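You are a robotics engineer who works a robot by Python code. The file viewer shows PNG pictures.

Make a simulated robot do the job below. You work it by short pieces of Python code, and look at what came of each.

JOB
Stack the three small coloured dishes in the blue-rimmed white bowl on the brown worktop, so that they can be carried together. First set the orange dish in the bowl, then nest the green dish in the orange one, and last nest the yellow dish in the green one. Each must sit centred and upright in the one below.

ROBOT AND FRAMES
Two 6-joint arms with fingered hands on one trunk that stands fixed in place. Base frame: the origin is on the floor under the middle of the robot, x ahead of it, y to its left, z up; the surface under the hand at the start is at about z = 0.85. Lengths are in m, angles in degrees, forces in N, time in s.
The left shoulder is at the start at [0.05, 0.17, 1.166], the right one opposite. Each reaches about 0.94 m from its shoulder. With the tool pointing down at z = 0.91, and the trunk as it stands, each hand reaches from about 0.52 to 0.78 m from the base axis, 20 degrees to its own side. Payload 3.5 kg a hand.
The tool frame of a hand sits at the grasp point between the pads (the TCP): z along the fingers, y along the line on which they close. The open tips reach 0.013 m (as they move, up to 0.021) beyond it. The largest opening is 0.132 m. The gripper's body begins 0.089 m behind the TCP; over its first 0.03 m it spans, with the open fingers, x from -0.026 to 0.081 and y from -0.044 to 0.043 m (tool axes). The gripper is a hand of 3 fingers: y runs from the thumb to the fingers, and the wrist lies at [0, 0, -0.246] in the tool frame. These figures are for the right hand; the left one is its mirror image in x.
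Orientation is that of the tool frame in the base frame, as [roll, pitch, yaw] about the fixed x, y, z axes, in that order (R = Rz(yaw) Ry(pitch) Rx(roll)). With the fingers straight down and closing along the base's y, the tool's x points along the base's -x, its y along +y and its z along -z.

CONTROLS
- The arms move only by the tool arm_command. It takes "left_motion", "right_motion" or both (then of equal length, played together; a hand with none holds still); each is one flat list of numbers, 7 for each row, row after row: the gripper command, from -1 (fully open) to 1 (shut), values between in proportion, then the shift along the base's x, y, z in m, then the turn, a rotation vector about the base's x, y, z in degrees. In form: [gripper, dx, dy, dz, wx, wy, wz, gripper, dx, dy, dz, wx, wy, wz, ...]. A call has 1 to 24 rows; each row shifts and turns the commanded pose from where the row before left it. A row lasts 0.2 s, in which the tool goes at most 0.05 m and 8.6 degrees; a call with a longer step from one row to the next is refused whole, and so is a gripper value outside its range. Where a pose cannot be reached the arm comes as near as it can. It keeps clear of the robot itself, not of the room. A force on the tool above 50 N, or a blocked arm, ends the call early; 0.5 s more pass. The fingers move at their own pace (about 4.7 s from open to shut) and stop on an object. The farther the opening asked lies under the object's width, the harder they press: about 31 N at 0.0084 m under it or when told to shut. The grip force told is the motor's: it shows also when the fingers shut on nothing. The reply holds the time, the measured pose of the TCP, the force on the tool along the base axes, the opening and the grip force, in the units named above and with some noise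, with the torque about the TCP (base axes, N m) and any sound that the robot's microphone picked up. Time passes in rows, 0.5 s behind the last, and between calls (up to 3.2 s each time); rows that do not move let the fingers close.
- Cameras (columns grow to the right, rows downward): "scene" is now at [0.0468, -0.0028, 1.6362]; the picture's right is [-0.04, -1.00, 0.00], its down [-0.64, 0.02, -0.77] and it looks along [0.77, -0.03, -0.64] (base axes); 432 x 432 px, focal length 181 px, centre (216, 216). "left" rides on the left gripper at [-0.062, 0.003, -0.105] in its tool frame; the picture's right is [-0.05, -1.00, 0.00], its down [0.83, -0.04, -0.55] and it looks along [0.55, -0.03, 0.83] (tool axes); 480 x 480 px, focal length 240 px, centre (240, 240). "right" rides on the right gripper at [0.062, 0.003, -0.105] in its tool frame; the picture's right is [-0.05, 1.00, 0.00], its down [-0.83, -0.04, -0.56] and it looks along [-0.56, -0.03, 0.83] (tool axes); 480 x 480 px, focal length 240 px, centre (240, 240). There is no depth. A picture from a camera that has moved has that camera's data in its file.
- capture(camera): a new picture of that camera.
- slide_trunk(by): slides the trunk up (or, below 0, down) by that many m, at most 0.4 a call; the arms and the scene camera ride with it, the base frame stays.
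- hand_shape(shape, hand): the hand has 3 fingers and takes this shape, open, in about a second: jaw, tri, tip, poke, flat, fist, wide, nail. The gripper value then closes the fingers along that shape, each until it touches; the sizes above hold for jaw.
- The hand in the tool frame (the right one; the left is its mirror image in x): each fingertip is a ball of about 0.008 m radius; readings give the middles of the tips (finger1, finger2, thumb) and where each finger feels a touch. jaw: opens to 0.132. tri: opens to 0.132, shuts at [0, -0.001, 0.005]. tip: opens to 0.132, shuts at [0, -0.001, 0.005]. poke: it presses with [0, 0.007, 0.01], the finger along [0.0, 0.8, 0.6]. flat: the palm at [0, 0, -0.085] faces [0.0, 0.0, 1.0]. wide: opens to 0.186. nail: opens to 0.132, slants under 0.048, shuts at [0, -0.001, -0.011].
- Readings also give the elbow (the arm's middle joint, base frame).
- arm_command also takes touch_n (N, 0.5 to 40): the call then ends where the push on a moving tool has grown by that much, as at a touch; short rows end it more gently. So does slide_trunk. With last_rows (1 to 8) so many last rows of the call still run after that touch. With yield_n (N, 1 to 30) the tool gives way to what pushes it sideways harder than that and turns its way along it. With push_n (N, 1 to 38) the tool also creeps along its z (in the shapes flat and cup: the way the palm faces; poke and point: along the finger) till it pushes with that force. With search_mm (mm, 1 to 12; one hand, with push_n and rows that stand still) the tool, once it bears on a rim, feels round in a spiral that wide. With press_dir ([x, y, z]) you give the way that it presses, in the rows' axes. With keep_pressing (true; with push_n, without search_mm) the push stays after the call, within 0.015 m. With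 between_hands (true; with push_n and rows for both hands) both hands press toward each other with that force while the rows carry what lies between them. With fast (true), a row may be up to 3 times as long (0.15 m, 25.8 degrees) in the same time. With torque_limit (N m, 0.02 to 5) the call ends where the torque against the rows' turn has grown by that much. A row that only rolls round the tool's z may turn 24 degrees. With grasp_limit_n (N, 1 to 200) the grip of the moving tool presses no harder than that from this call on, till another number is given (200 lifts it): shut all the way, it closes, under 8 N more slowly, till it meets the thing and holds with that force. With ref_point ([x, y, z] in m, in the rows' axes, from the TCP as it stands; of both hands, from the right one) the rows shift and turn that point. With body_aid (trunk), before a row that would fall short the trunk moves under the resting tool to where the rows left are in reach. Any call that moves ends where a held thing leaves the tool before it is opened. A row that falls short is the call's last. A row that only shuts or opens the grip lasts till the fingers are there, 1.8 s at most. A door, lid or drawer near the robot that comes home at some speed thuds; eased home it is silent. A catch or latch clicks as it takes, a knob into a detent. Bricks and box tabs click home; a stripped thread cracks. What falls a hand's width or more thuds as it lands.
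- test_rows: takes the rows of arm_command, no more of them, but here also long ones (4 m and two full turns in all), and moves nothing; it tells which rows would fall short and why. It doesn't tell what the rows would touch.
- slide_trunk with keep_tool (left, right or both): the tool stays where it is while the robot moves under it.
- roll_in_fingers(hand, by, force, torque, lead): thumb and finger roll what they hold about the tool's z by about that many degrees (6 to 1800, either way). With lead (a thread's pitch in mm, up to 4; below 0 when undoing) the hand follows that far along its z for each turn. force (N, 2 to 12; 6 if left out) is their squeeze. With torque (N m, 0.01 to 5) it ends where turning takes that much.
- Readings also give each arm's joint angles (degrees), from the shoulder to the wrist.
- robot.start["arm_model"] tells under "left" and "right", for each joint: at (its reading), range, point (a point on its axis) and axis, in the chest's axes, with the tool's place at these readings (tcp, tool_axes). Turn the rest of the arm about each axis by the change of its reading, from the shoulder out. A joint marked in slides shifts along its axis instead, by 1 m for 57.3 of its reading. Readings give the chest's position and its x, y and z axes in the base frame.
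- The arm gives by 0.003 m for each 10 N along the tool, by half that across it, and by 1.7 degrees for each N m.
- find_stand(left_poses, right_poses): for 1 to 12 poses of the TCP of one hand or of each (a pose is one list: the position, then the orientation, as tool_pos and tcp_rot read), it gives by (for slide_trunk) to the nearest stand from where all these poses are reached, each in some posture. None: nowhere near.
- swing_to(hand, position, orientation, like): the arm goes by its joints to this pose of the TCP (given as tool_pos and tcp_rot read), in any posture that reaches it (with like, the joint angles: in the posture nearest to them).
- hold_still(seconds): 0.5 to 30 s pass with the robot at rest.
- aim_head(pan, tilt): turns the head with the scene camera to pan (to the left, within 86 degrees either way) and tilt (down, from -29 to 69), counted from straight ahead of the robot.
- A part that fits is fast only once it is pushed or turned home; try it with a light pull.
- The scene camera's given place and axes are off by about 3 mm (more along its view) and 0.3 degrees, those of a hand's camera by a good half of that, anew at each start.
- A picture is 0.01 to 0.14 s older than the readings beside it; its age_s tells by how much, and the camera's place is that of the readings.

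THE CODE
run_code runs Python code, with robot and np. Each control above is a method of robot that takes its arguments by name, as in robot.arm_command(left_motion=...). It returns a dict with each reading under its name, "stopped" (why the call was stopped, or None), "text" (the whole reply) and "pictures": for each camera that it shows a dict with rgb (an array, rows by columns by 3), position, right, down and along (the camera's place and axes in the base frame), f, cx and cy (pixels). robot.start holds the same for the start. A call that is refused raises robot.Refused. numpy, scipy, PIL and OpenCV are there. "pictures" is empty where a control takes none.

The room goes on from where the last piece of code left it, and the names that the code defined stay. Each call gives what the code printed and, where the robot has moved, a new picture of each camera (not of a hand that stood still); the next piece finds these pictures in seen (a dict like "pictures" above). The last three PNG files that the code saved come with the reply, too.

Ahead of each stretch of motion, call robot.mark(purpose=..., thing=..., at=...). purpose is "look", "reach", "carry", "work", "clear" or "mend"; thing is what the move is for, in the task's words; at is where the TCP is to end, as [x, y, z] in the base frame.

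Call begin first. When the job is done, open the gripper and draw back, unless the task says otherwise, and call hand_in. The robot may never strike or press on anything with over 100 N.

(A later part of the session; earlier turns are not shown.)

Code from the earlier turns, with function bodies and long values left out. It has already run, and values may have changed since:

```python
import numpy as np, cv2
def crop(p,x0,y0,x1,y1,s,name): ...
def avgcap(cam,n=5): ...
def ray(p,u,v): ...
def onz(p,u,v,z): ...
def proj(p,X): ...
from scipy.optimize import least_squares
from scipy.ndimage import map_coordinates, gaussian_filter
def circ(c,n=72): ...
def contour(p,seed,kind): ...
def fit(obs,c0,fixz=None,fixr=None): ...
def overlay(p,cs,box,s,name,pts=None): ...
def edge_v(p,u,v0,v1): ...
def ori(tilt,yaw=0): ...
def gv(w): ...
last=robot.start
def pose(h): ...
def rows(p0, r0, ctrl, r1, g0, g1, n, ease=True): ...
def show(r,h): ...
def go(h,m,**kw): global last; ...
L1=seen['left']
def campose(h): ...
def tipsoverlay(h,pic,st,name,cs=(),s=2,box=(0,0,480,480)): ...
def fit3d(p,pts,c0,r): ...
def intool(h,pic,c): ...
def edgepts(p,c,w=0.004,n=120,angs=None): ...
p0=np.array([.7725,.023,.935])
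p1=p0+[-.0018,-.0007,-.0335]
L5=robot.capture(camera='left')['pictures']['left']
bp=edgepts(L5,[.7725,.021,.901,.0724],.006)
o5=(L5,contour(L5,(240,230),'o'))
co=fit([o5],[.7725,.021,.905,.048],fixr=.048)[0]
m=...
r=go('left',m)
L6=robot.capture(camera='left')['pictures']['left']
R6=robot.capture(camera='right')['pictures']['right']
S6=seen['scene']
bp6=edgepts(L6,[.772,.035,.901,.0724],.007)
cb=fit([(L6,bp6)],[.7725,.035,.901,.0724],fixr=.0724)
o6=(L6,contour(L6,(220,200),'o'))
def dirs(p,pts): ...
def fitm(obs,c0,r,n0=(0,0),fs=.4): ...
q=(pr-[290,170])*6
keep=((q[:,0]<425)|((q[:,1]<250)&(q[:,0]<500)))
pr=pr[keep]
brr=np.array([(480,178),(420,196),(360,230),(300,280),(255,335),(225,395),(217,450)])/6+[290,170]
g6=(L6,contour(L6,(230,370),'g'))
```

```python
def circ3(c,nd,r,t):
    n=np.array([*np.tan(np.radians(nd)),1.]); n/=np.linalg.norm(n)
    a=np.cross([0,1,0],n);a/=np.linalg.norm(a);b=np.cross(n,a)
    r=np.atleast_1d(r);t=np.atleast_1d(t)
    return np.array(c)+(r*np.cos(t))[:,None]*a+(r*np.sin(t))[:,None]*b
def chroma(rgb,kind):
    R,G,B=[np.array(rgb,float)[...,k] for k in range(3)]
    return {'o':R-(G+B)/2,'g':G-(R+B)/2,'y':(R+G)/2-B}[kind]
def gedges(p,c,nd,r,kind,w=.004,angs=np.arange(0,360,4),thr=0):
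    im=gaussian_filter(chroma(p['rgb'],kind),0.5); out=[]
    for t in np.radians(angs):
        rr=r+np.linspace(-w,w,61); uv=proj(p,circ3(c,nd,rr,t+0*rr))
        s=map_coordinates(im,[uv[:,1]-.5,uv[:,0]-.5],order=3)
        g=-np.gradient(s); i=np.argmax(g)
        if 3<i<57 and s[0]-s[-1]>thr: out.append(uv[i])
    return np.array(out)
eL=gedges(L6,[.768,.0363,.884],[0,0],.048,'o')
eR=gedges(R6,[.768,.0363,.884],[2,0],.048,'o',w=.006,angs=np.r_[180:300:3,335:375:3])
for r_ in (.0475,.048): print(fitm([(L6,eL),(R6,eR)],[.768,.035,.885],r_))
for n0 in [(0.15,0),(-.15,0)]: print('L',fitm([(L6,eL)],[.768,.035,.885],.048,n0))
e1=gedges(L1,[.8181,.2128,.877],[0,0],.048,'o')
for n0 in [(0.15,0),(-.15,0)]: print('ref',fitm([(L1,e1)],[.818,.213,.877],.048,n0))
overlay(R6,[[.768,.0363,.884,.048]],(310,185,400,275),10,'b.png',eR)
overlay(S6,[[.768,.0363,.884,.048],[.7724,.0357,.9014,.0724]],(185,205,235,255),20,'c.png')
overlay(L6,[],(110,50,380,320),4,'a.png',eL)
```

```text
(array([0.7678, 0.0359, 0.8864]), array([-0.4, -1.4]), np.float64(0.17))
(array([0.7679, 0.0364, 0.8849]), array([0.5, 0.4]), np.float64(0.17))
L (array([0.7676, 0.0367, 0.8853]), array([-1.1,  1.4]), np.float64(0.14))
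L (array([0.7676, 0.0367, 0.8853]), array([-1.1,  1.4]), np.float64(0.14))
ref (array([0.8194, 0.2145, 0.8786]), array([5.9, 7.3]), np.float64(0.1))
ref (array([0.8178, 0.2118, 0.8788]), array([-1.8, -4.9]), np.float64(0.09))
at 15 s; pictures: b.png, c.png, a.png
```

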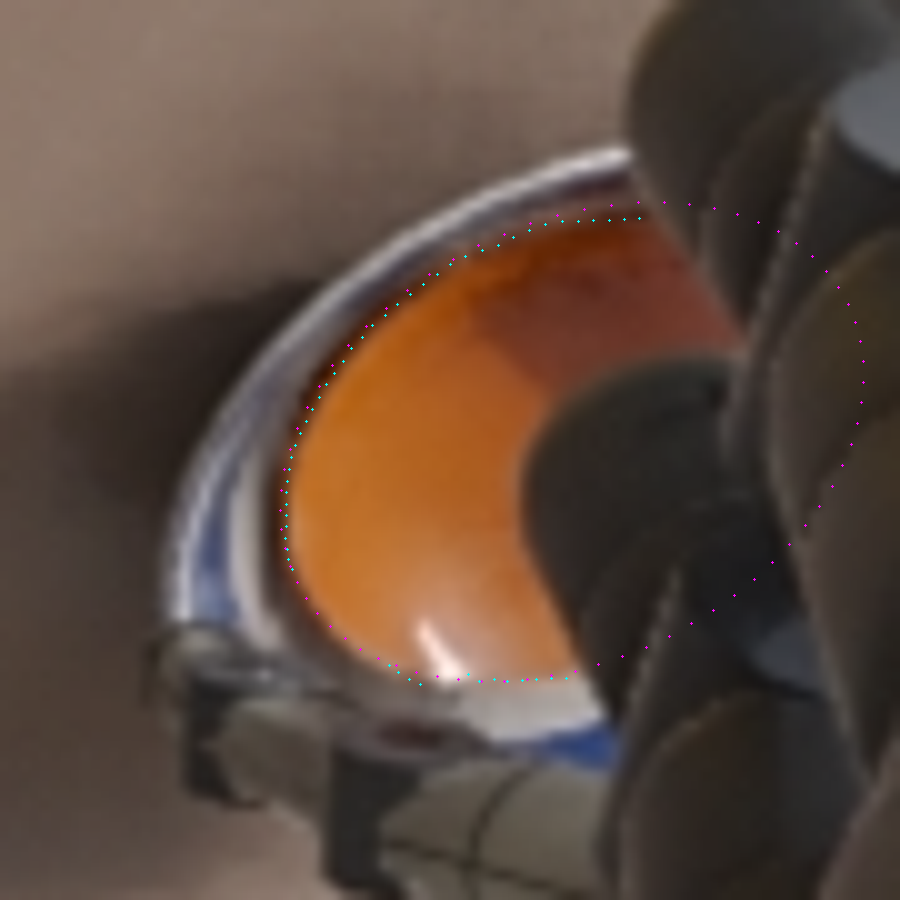

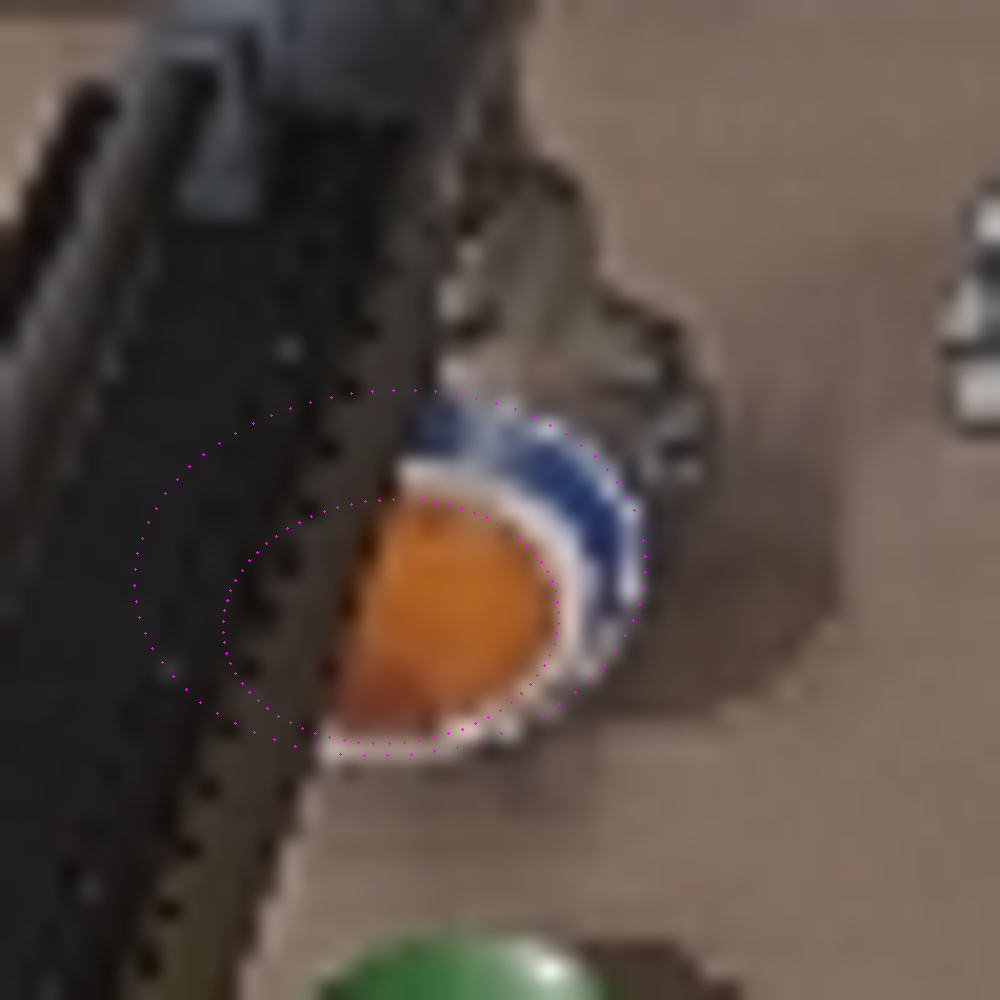

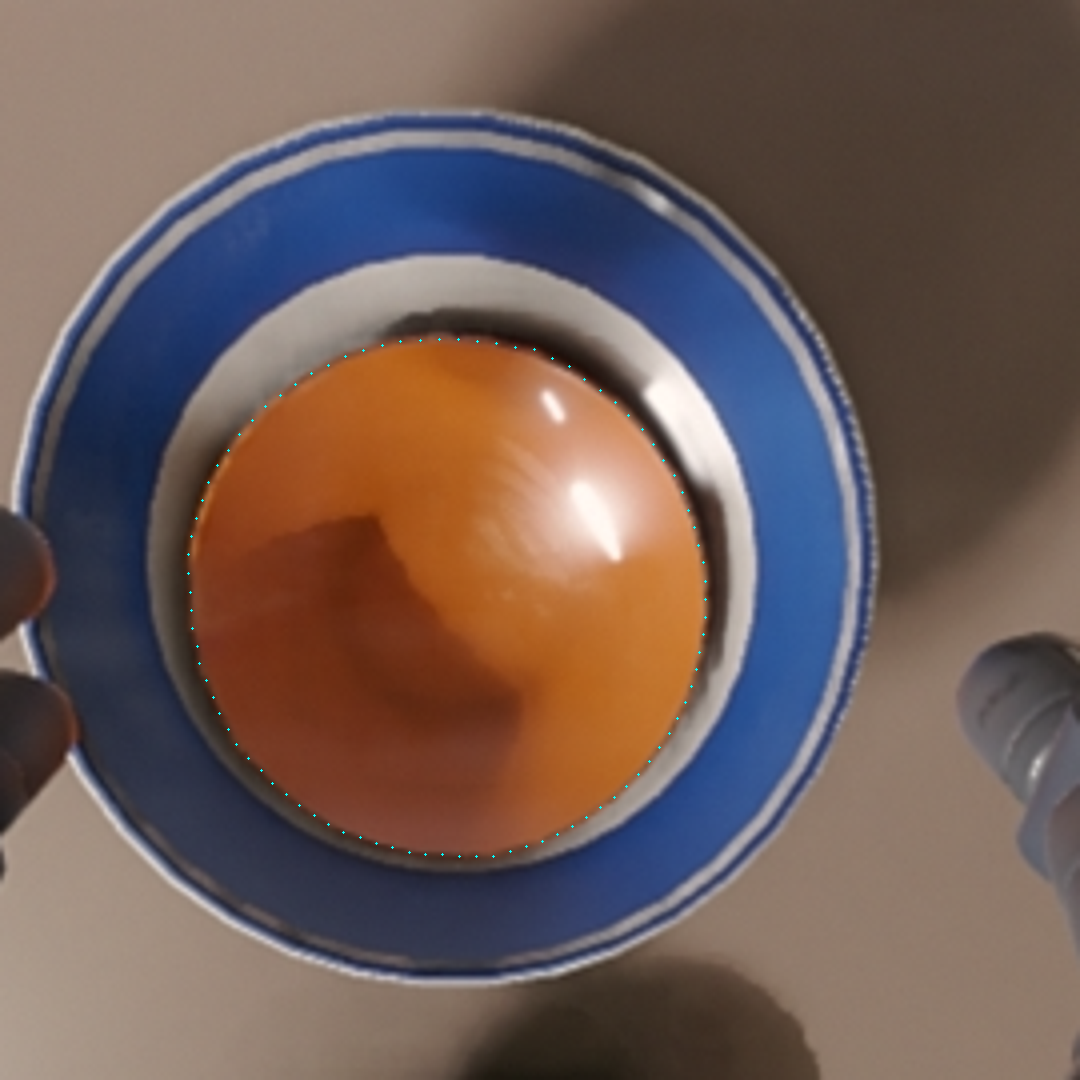

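```python
pc,_=campose('left'); p0=(pc+pose('left')[0])/2; print(pc,p0)
pg=np.array([.608,.0215,.8795])
for tl in (9,10,11):
    t=rows(p0,ori(18),[[.772,.038,.94]],ori(tl),0,0,1)+rows([.772,.038,.94],ori(tl),[[.772,.038,.903]],ori(tl),0,0,1)
    print(tl,robot.test_rows(left_motion=t)['text'][:160])
```

```text
[0.76437785 0.0245335  0.94559058] [0.76388892 0.02406675 0.94604529]
9 every row is in reach
left fingertips at the last pose, as now bent (base frame): [[0.785, 0.102, 0.9], [0.761, 0.104, 0.896], [0.773, -0.03, 0.899]]
10 every row is in reach
left fingertips at the last pose, as now bent (base frame): [[0.785, 0.102, 0.9], [0.761, 0.104, 0.896], [0.773, -0.03, 0.899]]
11 every row is in reach
left fingertips at the last pose, as now bent (base frame): [[0.785, 0.102, 0.9], [0.761, 0.104, 0.896], [0.773, -0.03, 0.899]]
at 15 s; pictures: scene
```

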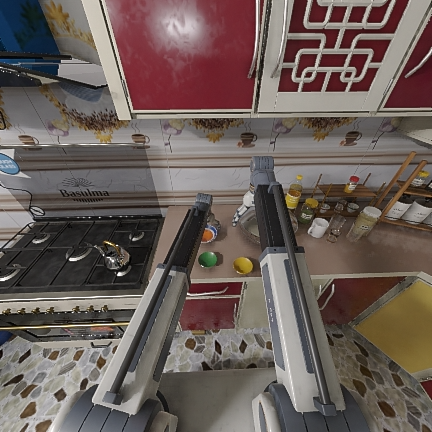

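```python
robot.mark(purpose='reach',thing='green dish',at=[float(x) for x in pg])
m=rows(p0,ori(18),[[.68,.023,.962],[.603,.0215,.96],pg],ori(9),gv(.114),gv(.114),11)
t=robot.test_rows(left_motion=m)['text']; print(t)
if t.startswith('every'):
    r=go('left',m)
    L7=robot.capture(camera='left')['pictures']['left']
    g7=(L7,contour(L7,(240,230),'g'))
    c=fit([g7],[.608,.02,.877,.048],fixr=.048)[0]; print(c,intool('left',L7,c).round(4))
    tipsoverlay('left',L7,last,'a.png',[c],4,(60,100,420,330))
```

```text
every row is in reach
left fingertips at the last pose, as now bent (base frame): [[0.621, 0.086, 0.876], [0.597, 0.088, 0.873], [0.609, -0.046, 0.875]]
stopped: None t 17.3
  left_tool_pos [0.6076, 0.0212, 0.8798]
  left_tcp_rot [179.7, 9.2, 180.0]
  left_ft_force [0.0, 0.2, -0.1]
  left_torque [0.01, 0.0, 0.02]
  left_width 0.1148
  left_gripper_force 0.1
  left_shape jaw
  left_fingertips [[-0.0117, 0.0647, 0.0048], [0.0119, 0.065, 0.0048], [-0.0005, -0.066, 0.0033]]
  left_joint angles [-16.1, 85.6, 0.0, 6.9, -2.8, -76.8, 106.5]
  left_elbow [0.4726, 0.0455, 1.1317]
  chest position [0.0017, 0.0001, 1.1646]
[0.6086 0.0219 0.877  0.048 ] [ 0.0004 -0.0013  0.0014]
tip [0.6211 0.0879 0.8759]
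tip [0.5978 0.0882 0.8721]
tip [ 0.6099 -0.0428  0.8749]
at 17 s; pictures: scene, left, a.png
```

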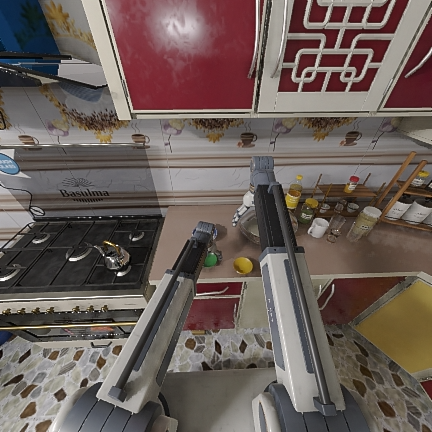

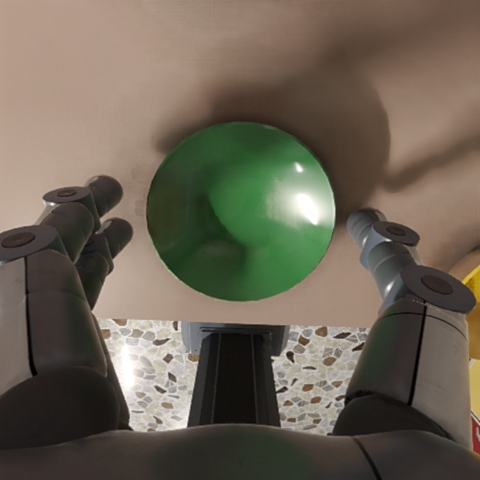

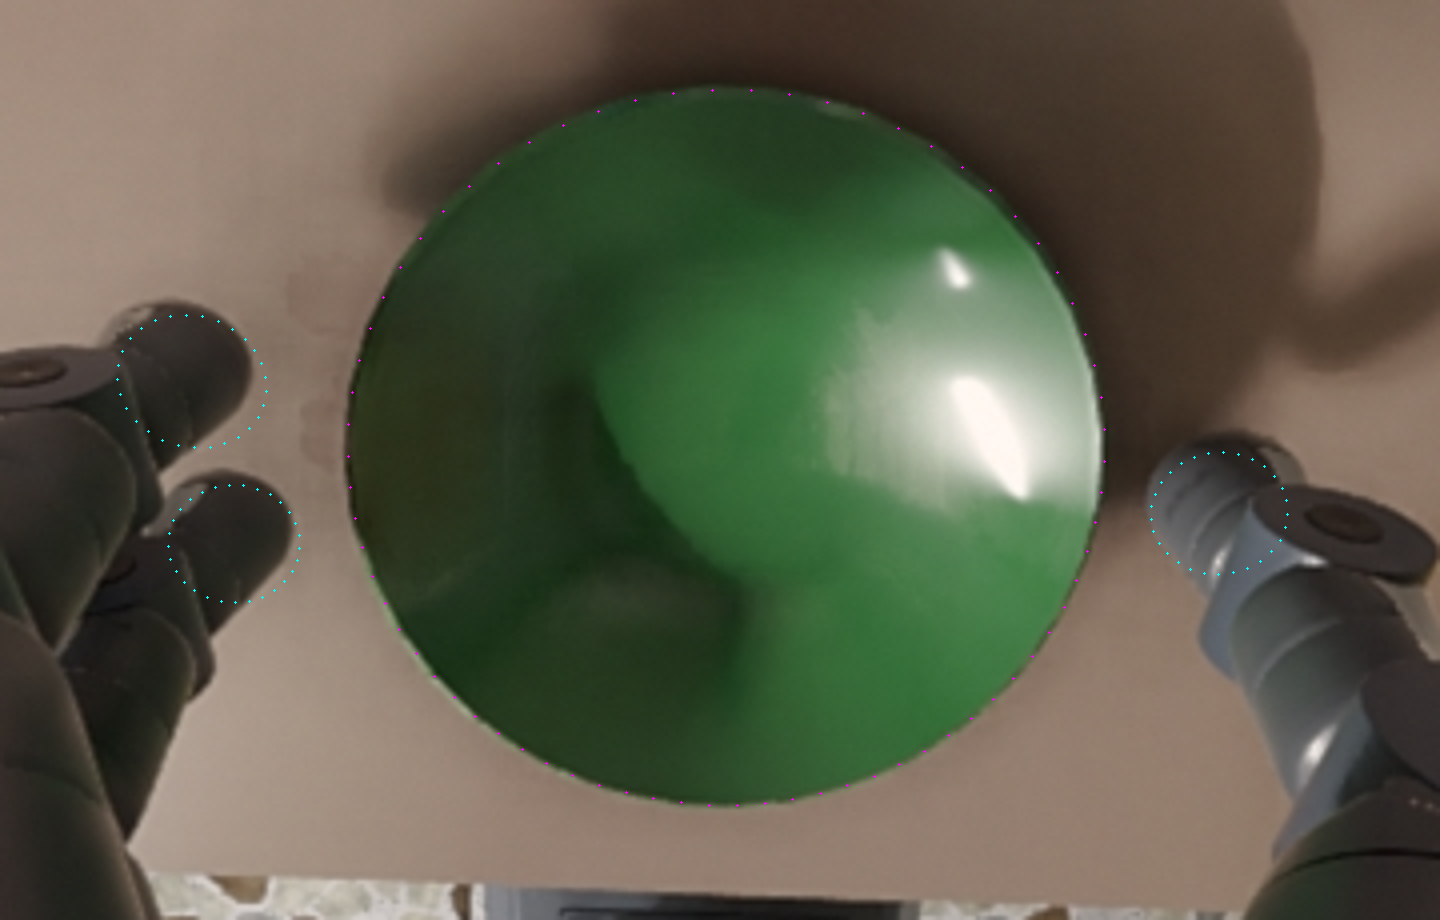

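```python
r=go('left',[gv(.08),0,0,0,0,0,0],grasp_limit_n=8)
L8=robot.capture(camera='left')['pictures']['left']
c=fit([(L8,contour(L8,(240,230),'g'))],[.608,.02,.877,.048],fixr=.048)[0]; ct=intool('left',L8,c); print(c,ct.round(4))
tch=r.get('left_touch')
if tch is not None and all(t is not None for t in tch) and r['left_gripper_force']>5 and np.linalg.norm(ct-[.0004,-.0013,.0014])<.0025:
    robot.mark(purpose='carry',thing='green dish',at=[.769,.038,.907])
    pa=np.array([.768,.037,.935])
    m=rows(pg,ori(9),[[.608,.0215,.965],[.745,.035,.985],pa],ori(9),gv(.08),gv(.08),12)
    r=go('left',m)
```

```text
stopped: None t 18.8
  left_tool_pos [0.6077, 0.0212, 0.8799]
  left_tcp_rot [179.7, 9.2, 180.0]
  left_ft_force [-0.6, -0.4, -0.5]
  left_mean force [-0.01, -0.03, 0.33]
  left_torque [0.01, 0.0, 0.01]
  left_width 0.0822
  left_gripper_force 7.7
  left_shape jaw
  left_fingertips [[-0.0121, 0.0472, 0.0047], [0.0124, 0.0462, 0.0046], [0.0, -0.0551, 0.0043]]
  left_touch [[-0.0089, 0.0422, 0.0035], [0.0094, 0.0423, -0.001], [0.0015, -0.0489, 0.0018]]
  left_joint angles [-16.1, 85.6, 0.0, 6.9, -2.8, -76.8, 106.5]
  left_elbow [0.4726, 0.0455, 1.1317]
  chest position [0.0017, 0.0001, 1.1646]
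[0.6079 0.0202 0.877  0.048 ] [ 0.0011 -0.003   0.0013]
stopped: None t 21.6
  left_tool_pos [0.7685, 0.037, 0.9361]
  left_tcp_rot [179.7, 9.1, 180.0]
  left_ft_force [-0.8, -1.2, -0.4]
  left_torque [-0.04, -0.02, 0.02]
  left_width 0.082
  left_gripper_force 7.3
  left_shape jaw
  left_fingertips [[-0.0121, 0.0472, 0.0047], [0.0124, 0.0462, 0.0046], [0.0, -0.0551, 0.0043]]
  left_touch [[-0.0096, 0.0425, 0.0023], [0.0099, 0.0427, -0.0005], [0.0009, -0.0491, 0.0017]]
  left_joint angles [-11.2, 91.2, 0.0, 15.6, -2.0, -82.2, 101.3]
  left_elbow [0.6297, 0.0558, 1.176]
  chest position [0.002, 0.0001, 1.1646]
at 22 s; pictures: scene, left
```

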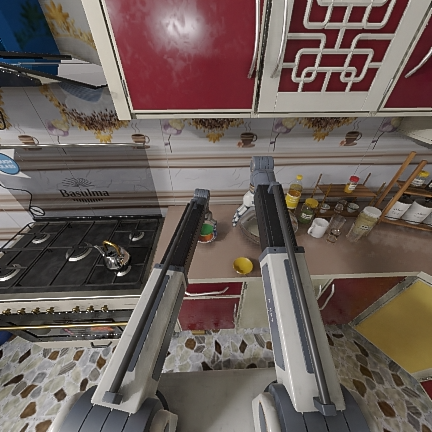

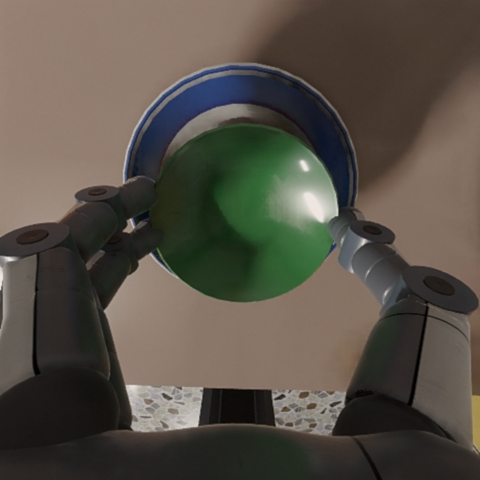

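```python
L9=seen['left']; R9=robot.capture(camera='right')['pictures']['right']
bp=edgepts(L9,[.7724,.0357,.901,.0724],.006,angs=np.arange(-85,86,2))
cb=fit([(L9,bp)],[.7725,.0357,.901,.0724],fixr=.0724); print('bowl',cb, fit([(L9,bp)],[.7725,.0357,.901,.0724],fixz=.9014))
co=fit([(L9,contour(L9,(240,230),'g'))],[.768,.035,.935,.048],fixr=.048)[0]; print('dish',co,intool('left',L9,co).round(4))
e=gedges(L9,co[:3],[0,0],.048,'g')
print(fitm([(L9,e)],co[:3],.048))
print(campose('left')[0])
overlay(L9,[co],(110,50,380,320),4,'a.png',bp)
crop(R9,290,170,450,330,6,'b.png')
```

```text
bowl (array([0.7724, 0.0359, 0.9   , 0.0724]), np.float64(0.14)) (array([0.7728, 0.0359, 0.9015, 0.0717]), np.float64(0.14))
dish [0.7687 0.0338 0.9321 0.048 ] [ 0.0008 -0.003   0.0014]
(array([0.7691, 0.0337, 0.9325]), array([ 0.8, -1.3]), np.float64(0.11))
[0.7692892  0.03674982 0.93360166]
at 22 s; pictures: a.png, b.png
```

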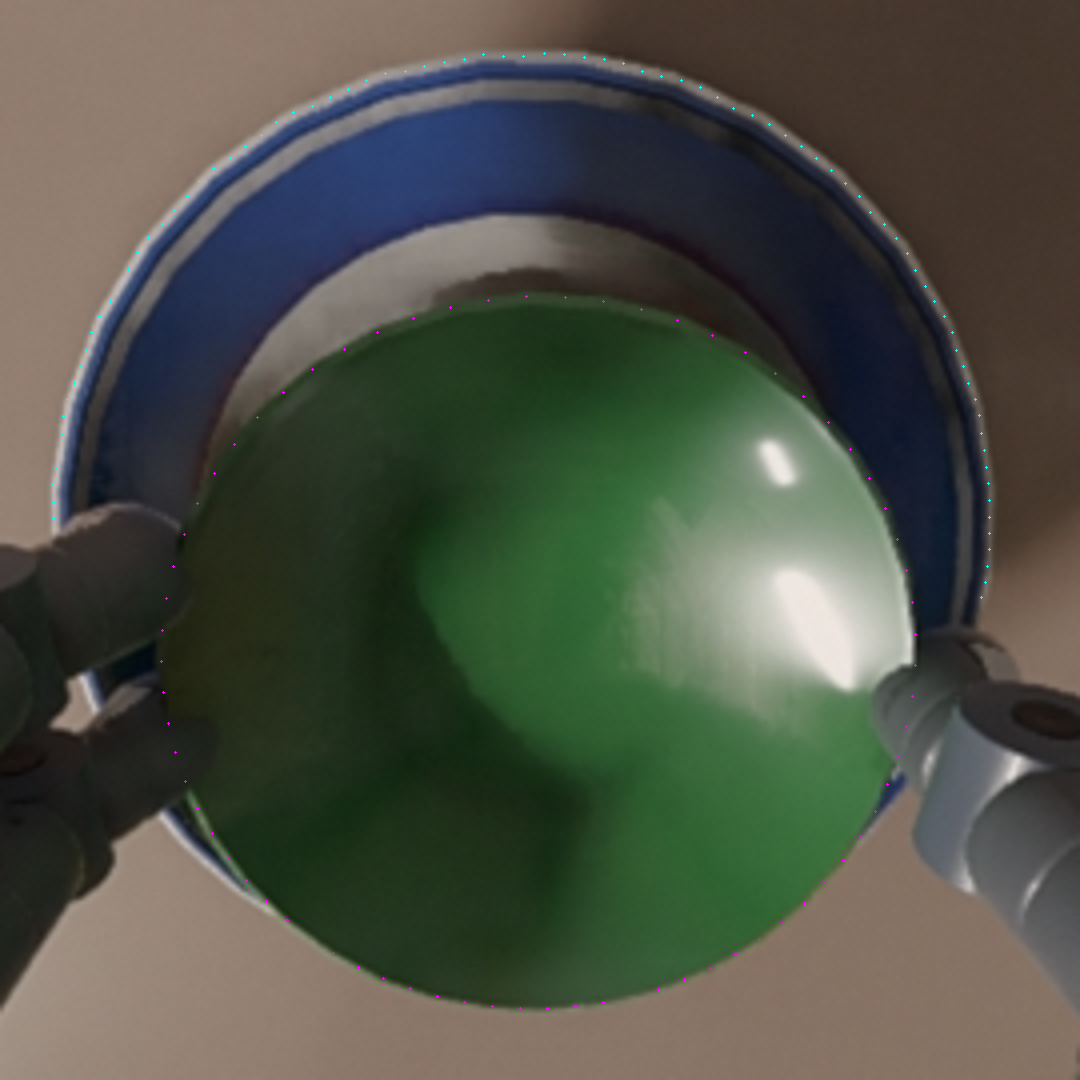

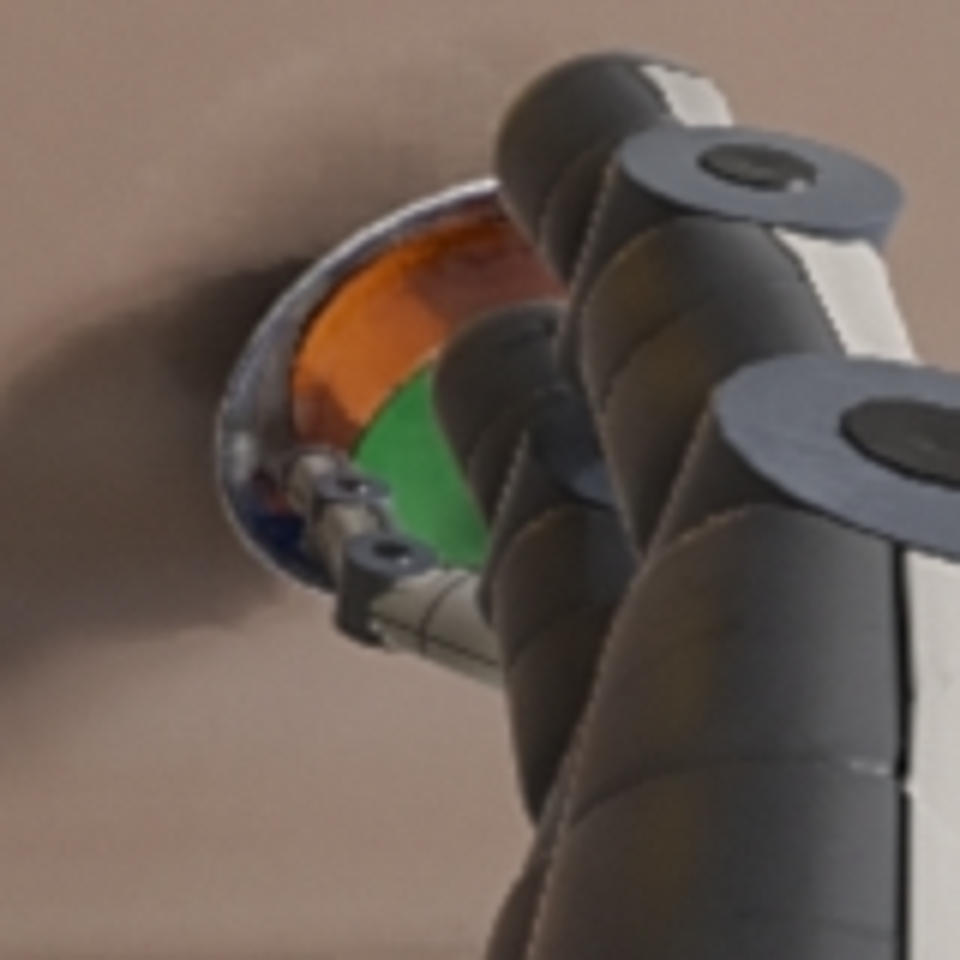

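```python
p1=pa+[.0012,.0003,-.0255]
robot.mark(purpose='carry',thing='green dish',at=[float(x) for x in p1])
r=go('left',rows(pa,ori(9),[p1],ori(9),gv(.08),gv(.08),5),touch_n=3)
robot.mark(purpose='clear',thing='green dish',at=[.765,.04,.95])
r=go('left',[gv(.099),0,0,0,0,0,0])
L10=robot.capture(camera='left')['pictures']['left']
co=fit([(L10,contour(L10,(240,230),'g'))],[.768,.035,.89,.048],fixr=.048)[0]; print('dish',co,intool('left',L10,co).round(4))
crop(robot.capture(camera='right')['pictures']['right'],290,170,450,330,6,'b.png')
```

```text
stopped: None t 23.1
  left_tool_pos [0.7699, 0.0372, 0.9111]
  left_tcp_rot [179.7, 9.2, 180.0]
  left_ft_force [0.0, -0.2, -0.2]
  left_torque [0.03, -0.03, -0.01]
  left_width 0.082
  left_gripper_force 7.5
  left_shape jaw
  left_fingertips [[-0.0121, 0.0472, 0.0047], [0.0124, 0.0462, 0.0046], [0.0, -0.0551, 0.0043]]
  left_touch [[-0.0092, 0.0417, 0.0031], [0.0103, 0.0425, 0.0], [0.001, -0.0488, 0.0023]]
  left_joint angles [-11.2, 89.2, 0.0, 15.6, -2.0, -80.1, 101.4]
  left_elbow [0.6313, 0.0549, 1.1591]
  chest position [0.002, 0.0001, 1.1646]
stopped: None t 24.8
  left_tool_pos [0.7702, 0.0365, 0.913]
  left_tcp_rot [179.7, 9.2, 180.0]
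  left_ft_force [0.3, -0.8, 4.2]
  left_mean force [-0.02, 0.5, 1.36]
  left_torque [-0.05, 0.01, -0.03]
  left_width 0.097
  left_gripper_force 0.0
  left_shape jaw
  left_fingertips [[-0.0112, 0.0566, 0.005], [0.0121, 0.0556, 0.0058], [0.0003, -0.0596, 0.0038]]
  left_touch [[-0.0163, 0.0601, 0.0139], [0.0159, 0.0574, 0.0139], [0.0053, -0.0649, 0.0126]]
  left_joint angles [-11.2, 89.3, 0.0, 15.6, -2.0, -80.2, 101.3]
  left_elbow [0.6324, 0.0524, 1.1583]
  chest position [0.0016, 0.0001, 1.1647]
dish [0.767  0.0352 0.8927 0.048 ] [ 0.006  -0.0021  0.0168]
at 25 s; pictures: scene, left, b.png
```

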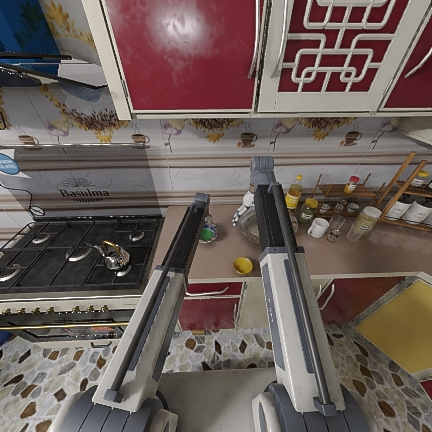

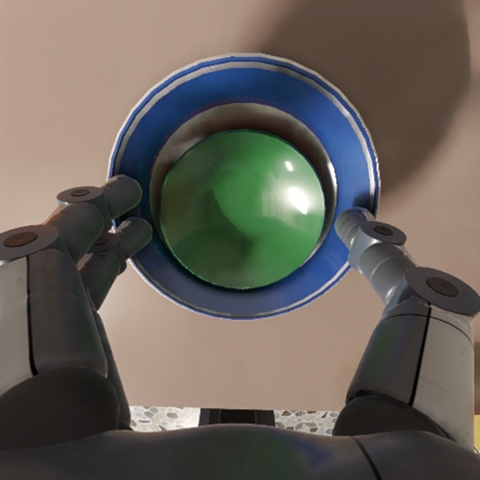

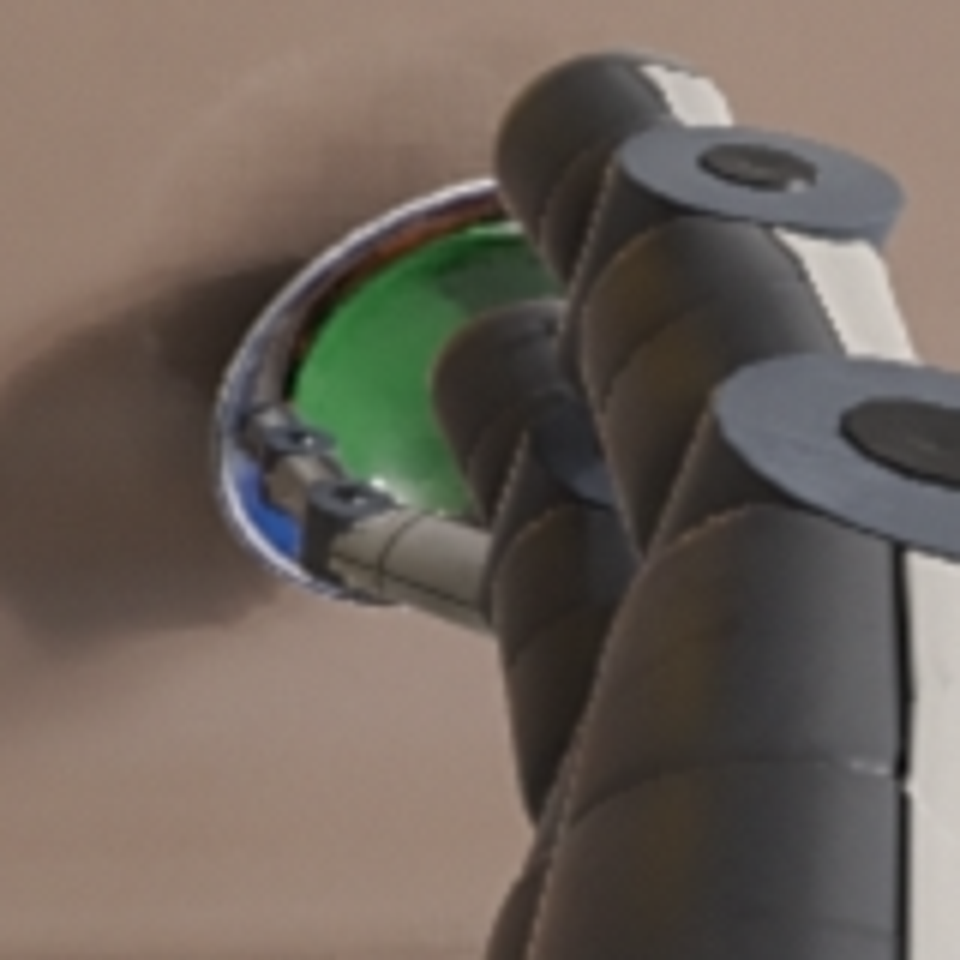

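```python
L10=seen['left']; R10=robot.capture(camera='right')['pictures']['right']
bp=edgepts(L10,[.7724,.0357,.901,.0724],.006)
print('bowl',fit([(L10,bp)],[.7725,.0357,.901,.0724],fixr=.0724), fitm([(L10,bp)],[.7725,.0357,.901],.0724))
eL=gedges(L10,[.767,.0352,.8927],[0,0],.048,'g')
eR=gedges(R10,[.767,.0352,.8927],[0,0],.048,'g',w=.006,angs=np.r_[195:265:3])
print('L',fitm([(L10,eL)],[.768,.035,.89],.048)); print('LR',fitm([(L10,eL),(R10,eR)],[.768,.035,.89],.048))
overlay(L10,[],(110,50,380,320),4,'a.png',np.r_[eL,bp])
yr=(R10,contour(R10,(253,110),'y')); print(fit([yr],[.565,-.154,.877,.048],fixz=.877),fit([yr],[.565,-.154,.877,.048],fixr=.048))
pR=(campose('right')[0]+pose('right')[0])/2; print(campose('right')[0],pose('right')[0])
for tl,yw in ((11,15),(12,15),(13,15),(13,0),(14,0)):
    t=rows(pR,ori(0),[[.77,.038,.94]],ori(tl,yw),0,0,1)+rows([.77,.038,.94],ori(tl,yw),[[.77,.038,.905]],ori(tl,yw),0,0,1)
    tl_=rows([.77,.037,.91],ori(9),[[.66,.27,1.05]],ori(9),0,0,1)+[0]*7
    print(tl,yw,robot.test_rows(right_motion=t,left_motion=tl_)['text'][:200])
```

```text
bowl (array([0.7715, 0.0347, 0.9004, 0.0724]), np.float64(0.1)) (array([0.7717, 0.035 , 0.9002]), array([0.4, 0.5]), np.float64(0.09))
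L (array([0.7668, 0.0354, 0.8917]), array([ 0.6, -0.5]), np.float64(0.11))
LR (array([0.7669, 0.0356, 0.8918]), array([0.6, 0.1]), np.float64(0.15))
(array([ 0.566 , -0.1535,  0.877 ,  0.0487]), np.float64(0.2)) (array([ 0.5656, -0.1537,  0.8823,  0.048 ]), np.float64(0.2))
[ 0.6036331  -0.1727      1.13068422] [ 0.6019 -0.1727  1.1304]
11 15 right hand would fall short: row 1, 2 (row 1: joint 3 at its end (1 is at the shoulder); short by 0.008 m and 0.0 degrees; no clear posture reaches the last pose from here; it does with the tool turne
12 15 every row is in reach
left fingertips at the last pose, as now bent (base frame): [[0.672, 0.325, 1.047], [0.649, 0.324, 1.042], [0.66, 0.21, 1.046]]
right fingertips at the last pose, as now bent (ba
13 15 every row is in reach
left fingertips at the last pose, as now bent (base frame): [[0.672, 0.325, 1.047], [0.649, 0.324, 1.042], [0.66, 0.21, 1.046]]
right fingertips at the last pose, as now bent (ba
13 0 every row is in reach
left fingertips at the last pose, as now bent (base frame): [[0.672, 0.325, 1.047], [0.649, 0.324, 1.042], [0.66, 0.21, 1.046]]
right fingertips at the last pose, as now bent (ba
14 0 every row is in reach
left fingertips at the last pose, as now bent (base frame): [[0.672, 0.325, 1.047], [0.649, 0.324, 1.042], [0.66, 0.21, 1.046]]
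right fingertips at the last pose, as now bent (ba
at 25 s; pictures: scene, a.png
```

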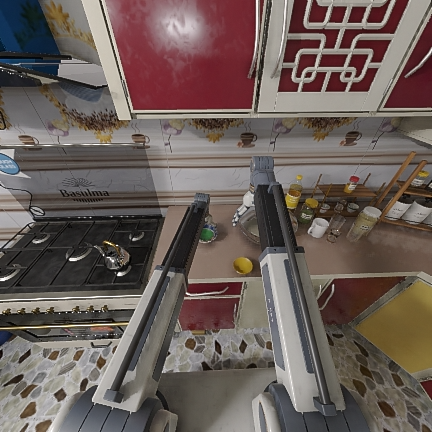

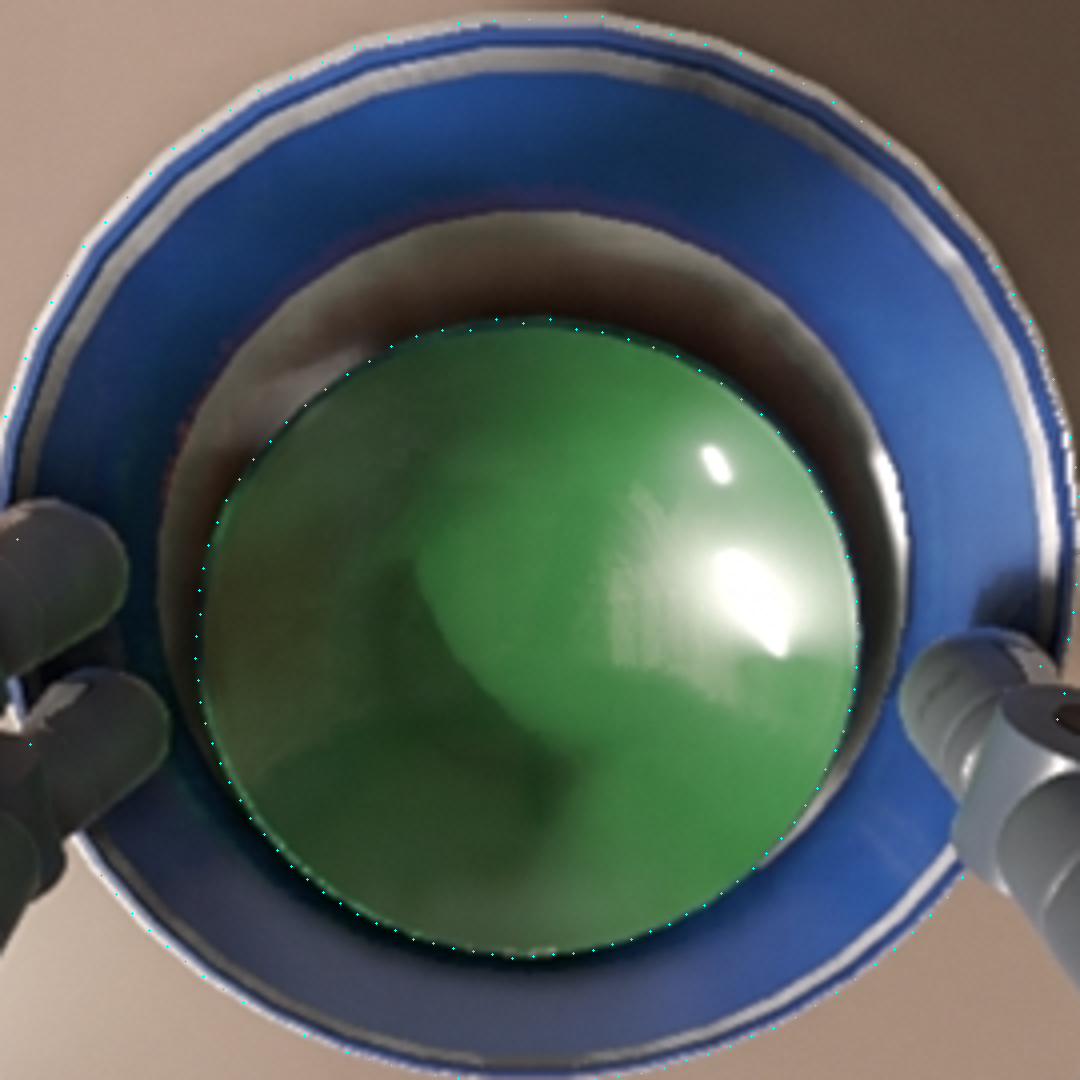

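```python
pl=np.array([.745,.23,1.08])
robot.mark(purpose='clear',thing='green dish',at=[float(x) for x in pl])
m=rows(p1,ori(9),[[.768,.0373,1.01],[.755,.10,1.06],pl],ori(9),gv(.099),-1,11)
for i in range(11): m[7*i]=gv(.099) if i<2 else gv(min(.132,.099+(i-1)*.005))
r=go('left',m)
py=np.array([.5655,-.1518,.879]); oy=ori(12,15)
robot.mark(purpose='reach',thing='yellow dish',at=[float(x) for x in py])
m=rows(pR,ori(0),[[.556,-.155,.98],py],oy,-1,gv(.114),11)
t=robot.test_rows(right_motion=m)['text']; print(t)
if t.startswith('every'):
    r=go('right',m)
    R11=robot.capture(camera='right')['pictures']['right']
    c=fit([(R11,contour(R11,(240,230),'y'))],[.566,-.154,.877,.048],fixr=.048)[0]; print(c,intool('right',R11,c).round(4))
    tipsoverlay('right',R11,last,'a.png',[c],4,(60,100,420,330))
```

```text
stopped: None t 27.5
  left_tool_pos [0.7454, 0.2286, 1.0817]
  left_tcp_rot [179.8, 9.2, 180.0]
  left_ft_force [0.4, -0.3, 0.0]
  left_torque [-0.01, -0.02, -0.04]
  left_width 0.1311
  left_gripper_force 0.1
  left_shape jaw
  left_fingertips [[-0.0116, 0.0738, 0.0053], [0.0117, 0.0738, 0.0048], [-0.0001, -0.0753, 0.0037]]
  left_joint angles [5.0, 103.8, 0.0, 14.7, 0.7, -94.6, 85.0]
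  left_elbow [0.6067, 0.22, 1.3035]
  chest position [0.0019, 0.0004, 1.1646]
every row is in reach
right fingertips at the last pose, as now bent (base frame): [[0.534, -0.083, 0.873], [0.557, -0.077, 0.878], [0.584, -0.224, 0.876]]
stopped: None t 30.8
  right_tool_pos [0.5637, -0.1507, 0.8812]
  right_tcp_rot [-179.9, 11.8, -165.1]
  right_ft_force [0.3, 0.5, 0.8]
  right_torque [0.01, 0.02, 0.0]
  right_width 0.1129
  right_gripper_force 0.0
  right_shape jaw
  right_fingertips [[0.0115, 0.0647, 0.0044], [-0.0127, 0.064, 0.0051], [0.0007, -0.0658, 0.0046]]
  right_joint angles [-0.8, 84.8, 0.0, 2.6, 3.0, -73.2, -104.7]
  right_elbow [0.4128, -0.163, 1.1306]
  chest position [0.0017, 0.0004, 1.1646]
[ 0.5651 -0.1537  0.8786  0.048 ] [ 0.0012 -0.0026  0.0019]
tip [ 0.5386 -0.0911  0.8739]
tip [ 0.5618 -0.0856  0.8782]
tip [ 0.5824 -0.2145  0.8762]
at 31 s; pictures: scene, right, left, a.png
```

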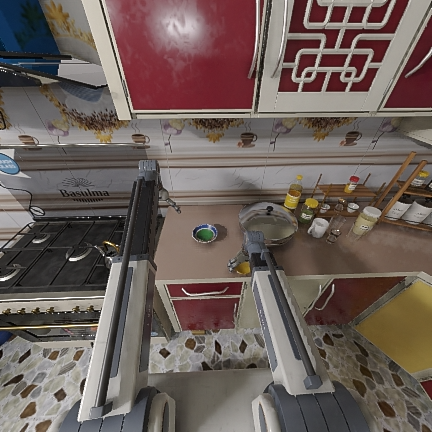

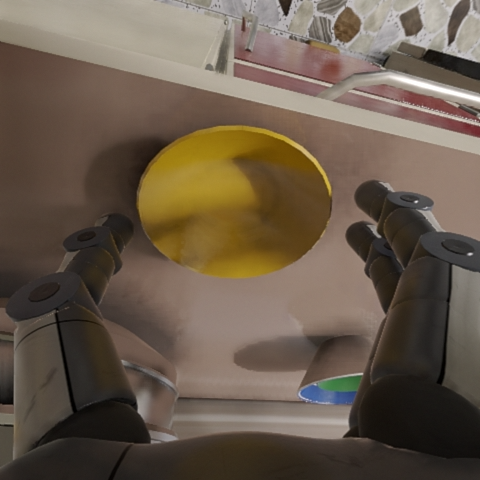

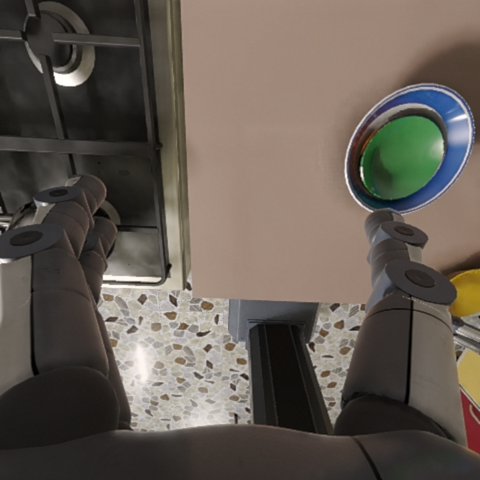

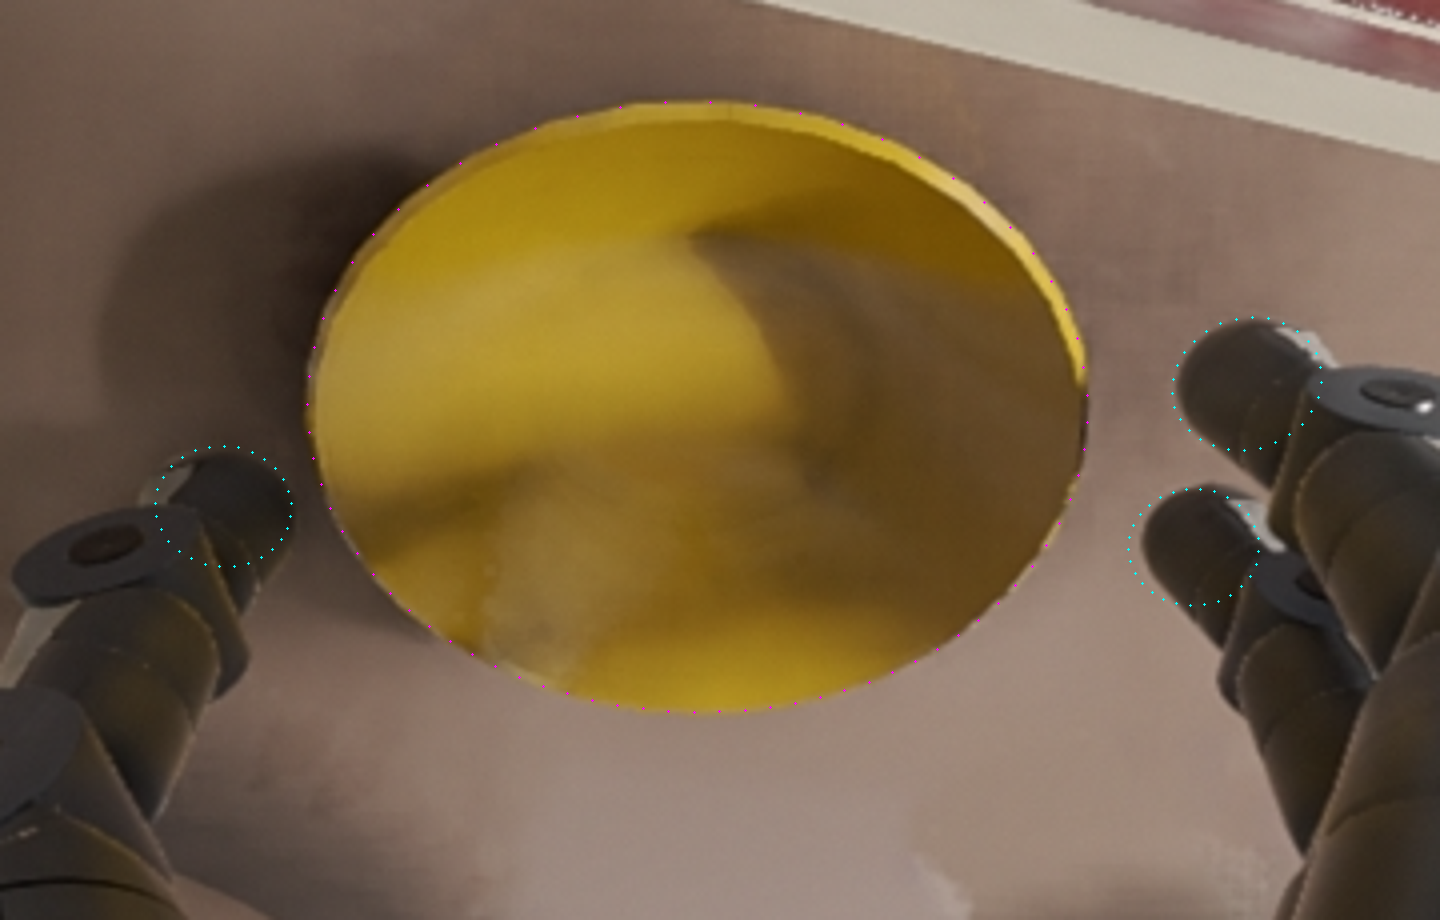

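```python
L11=seen['left']
bp=edgepts(L11,[.7724,.0357,.901,.0724],.006)
print('bowl',fit([(L11,bp)],[.7725,.0357,.901,.0724],fixr=.0724))
d=np.array([-.001,-.0004,-.0016])
r=go('right',[gv(.106),*[float(x) for x in d],0,0,0, gv(.08),0,0,0,0,0,0],grasp_limit_n=8)
R12=robot.capture(camera='right')['pictures']['right']
yc=contour(R12,(240,200),'y')
c=fit([(R12,yc)],[.566,-.154,.877,.048],fixr=.048)[0]; ct=intool('right',R12,c); print(c,ct.round(4)); f3=fitm([(R12,yc)],c[:3],.048); print(f3)
tch=r.get('right_touch')
if tch is not None and all(t is not None for t in tch) and r['right_gripper_force']>5 and np.linalg.norm(ct-[.0005,-.0025,.0005])<.003 and abs(f3[1]).max()<4:
    robot.mark(purpose='carry',thing='yellow dish',at=[.769,.038,.905])
    pb=np.array([.7672,.0385,.94])
    m=rows(py+d,oy,[[.565,-.152,.975],[.745,.02,.995],pb],oy,gv(.08),gv(.08),14)
    t=robot.test_rows(right_motion=m)['text']; print(t)
    if t.startswith('every'): r=go('right',m)
```

```text
bowl (array([0.7725, 0.0337, 0.9019, 0.0724]), np.float64(0.17))
stopped: None t 32.5
  right_tool_pos [0.5623, -0.1508, 0.8786]
  right_tcp_rot [-179.9, 11.8, -165.1]
  right_ft_force [0.2, -0.3, -0.3]
  right_torque [0.0, -0.01, 0.03]
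  right_width 0.0819
  right_gripper_force 8.1
  right_shape jaw
  right_fingertips [[0.0121, 0.046, 0.0061], [-0.0117, 0.0495, 0.0046], [0.0003, -0.0556, 0.0041]]
  right_touch [[0.0102, 0.0433, -0.0013], [-0.0086, 0.0437, 0.0035], [0.0015, -0.0482, 0.0004]]
  right_joint angles [-0.8, 84.5, 0.0, 2.6, 3.1, -72.9, -104.8]
  right_elbow [0.413, -0.1631, 1.1324]
  chest position [0.0018, 0.0004, 1.1646]
[ 0.5644 -0.1531  0.8784  0.048 ] [ 0.0005 -0.0014 -0.0006]
(array([ 0.5653, -0.1532,  0.8767]), array([-2. , -0.2]), np.float64(6.41))
every row is in reach
right fingertips at the last pose, as now bent (base frame): [[0.743, 0.081, 0.933], [0.765, 0.089, 0.939], [0.78, -0.014, 0.937]]
stopped: None t 35.7
  right_tool_pos [0.7657, 0.039, 0.9402]
  right_tcp_rot [-179.9, 11.8, -165.1]
  right_ft_force [0.4, 0.0, -1.0]
  right_torque [0.02, 0.01, -0.01]
  right_width 0.0818
  right_gripper_force 6.3
  right_shape jaw
  right_fingertips [[0.0121, 0.046, 0.0061], [-0.012, 0.0479, 0.0054], [0.0001, -0.0545, 0.0052]]
  right_touch [[0.0102, 0.042, -0.0025], [-0.0088, 0.0423, 0.0028], [0.0001, -0.0484, 0.0012]]
  right_joint angles [-16.4, 91.4, 0.0, 15.7, -0.3, -79.5, -88.5]
  right_elbow [0.618, -0.0004, 1.1796]
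  chest position [0.0021, 0.0007, 1.1646]
at 36 s; pictures: scene, right
```

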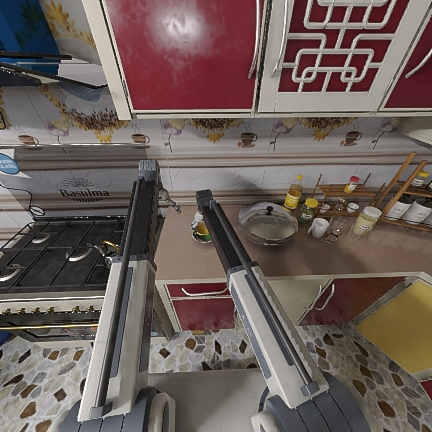

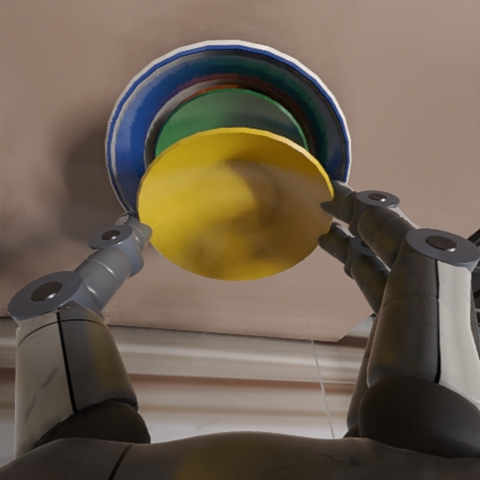

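```python
R13=seen['right']; L13=robot.capture(camera='left')['pictures']['left']
pc=campose('right')[0]; print(pc)
bp=edgepts(R13,[.7724,.035,.901,.0724],.006,angs=np.arange(110,285,2))
cb=fit([(R13,bp)],[.7725,.0357,.901,.0724],fixr=.0724); print('bowl',cb)
c0=pc+oy.apply([.0005,-.0015,0])
ey=gedges(R13,c0,[0,0],.048,'y',angs=np.r_[-55:85:3,125:270:3]); fy=fitm([(R13,ey)],c0,.048); print('yellow',fy,fit([(R13,ey)],[*c0,.048],fixr=.048),intool('right',R13,fy[0]).round(4))
eg=gedges(R13,[.768,.036,.893],[0,0],.048,'g',angs=np.r_[130:265:3]); print('green',fit([(R13,eg)],[.768,.036,.893,.048],fixr=.048,fixz=cb[0][2]-.0087))
overlay(R13,[],(90,20,380,300),4,'a.png',np.r_[bp,ey,eg])
crop(L13,330,60,480,240,6,'b.png')
```

```text
[0.76731671 0.03785    0.94040296]
bowl (array([0.7719, 0.0326, 0.9026, 0.0724]), np.float64(0.1))
yellow (array([0.7672, 0.0358, 0.9401]), array([-0.5,  0.1]), np.float64(0.12)) (array([0.7671, 0.0357, 0.9406, 0.048 ]), np.float64(0.11)) [ 0.0007 -0.002   0.0002]
green (array([0.7663, 0.0333, 0.893 , 0.048 ]), np.float64(0.1))
at 36 s; pictures: a.png, b.png
```

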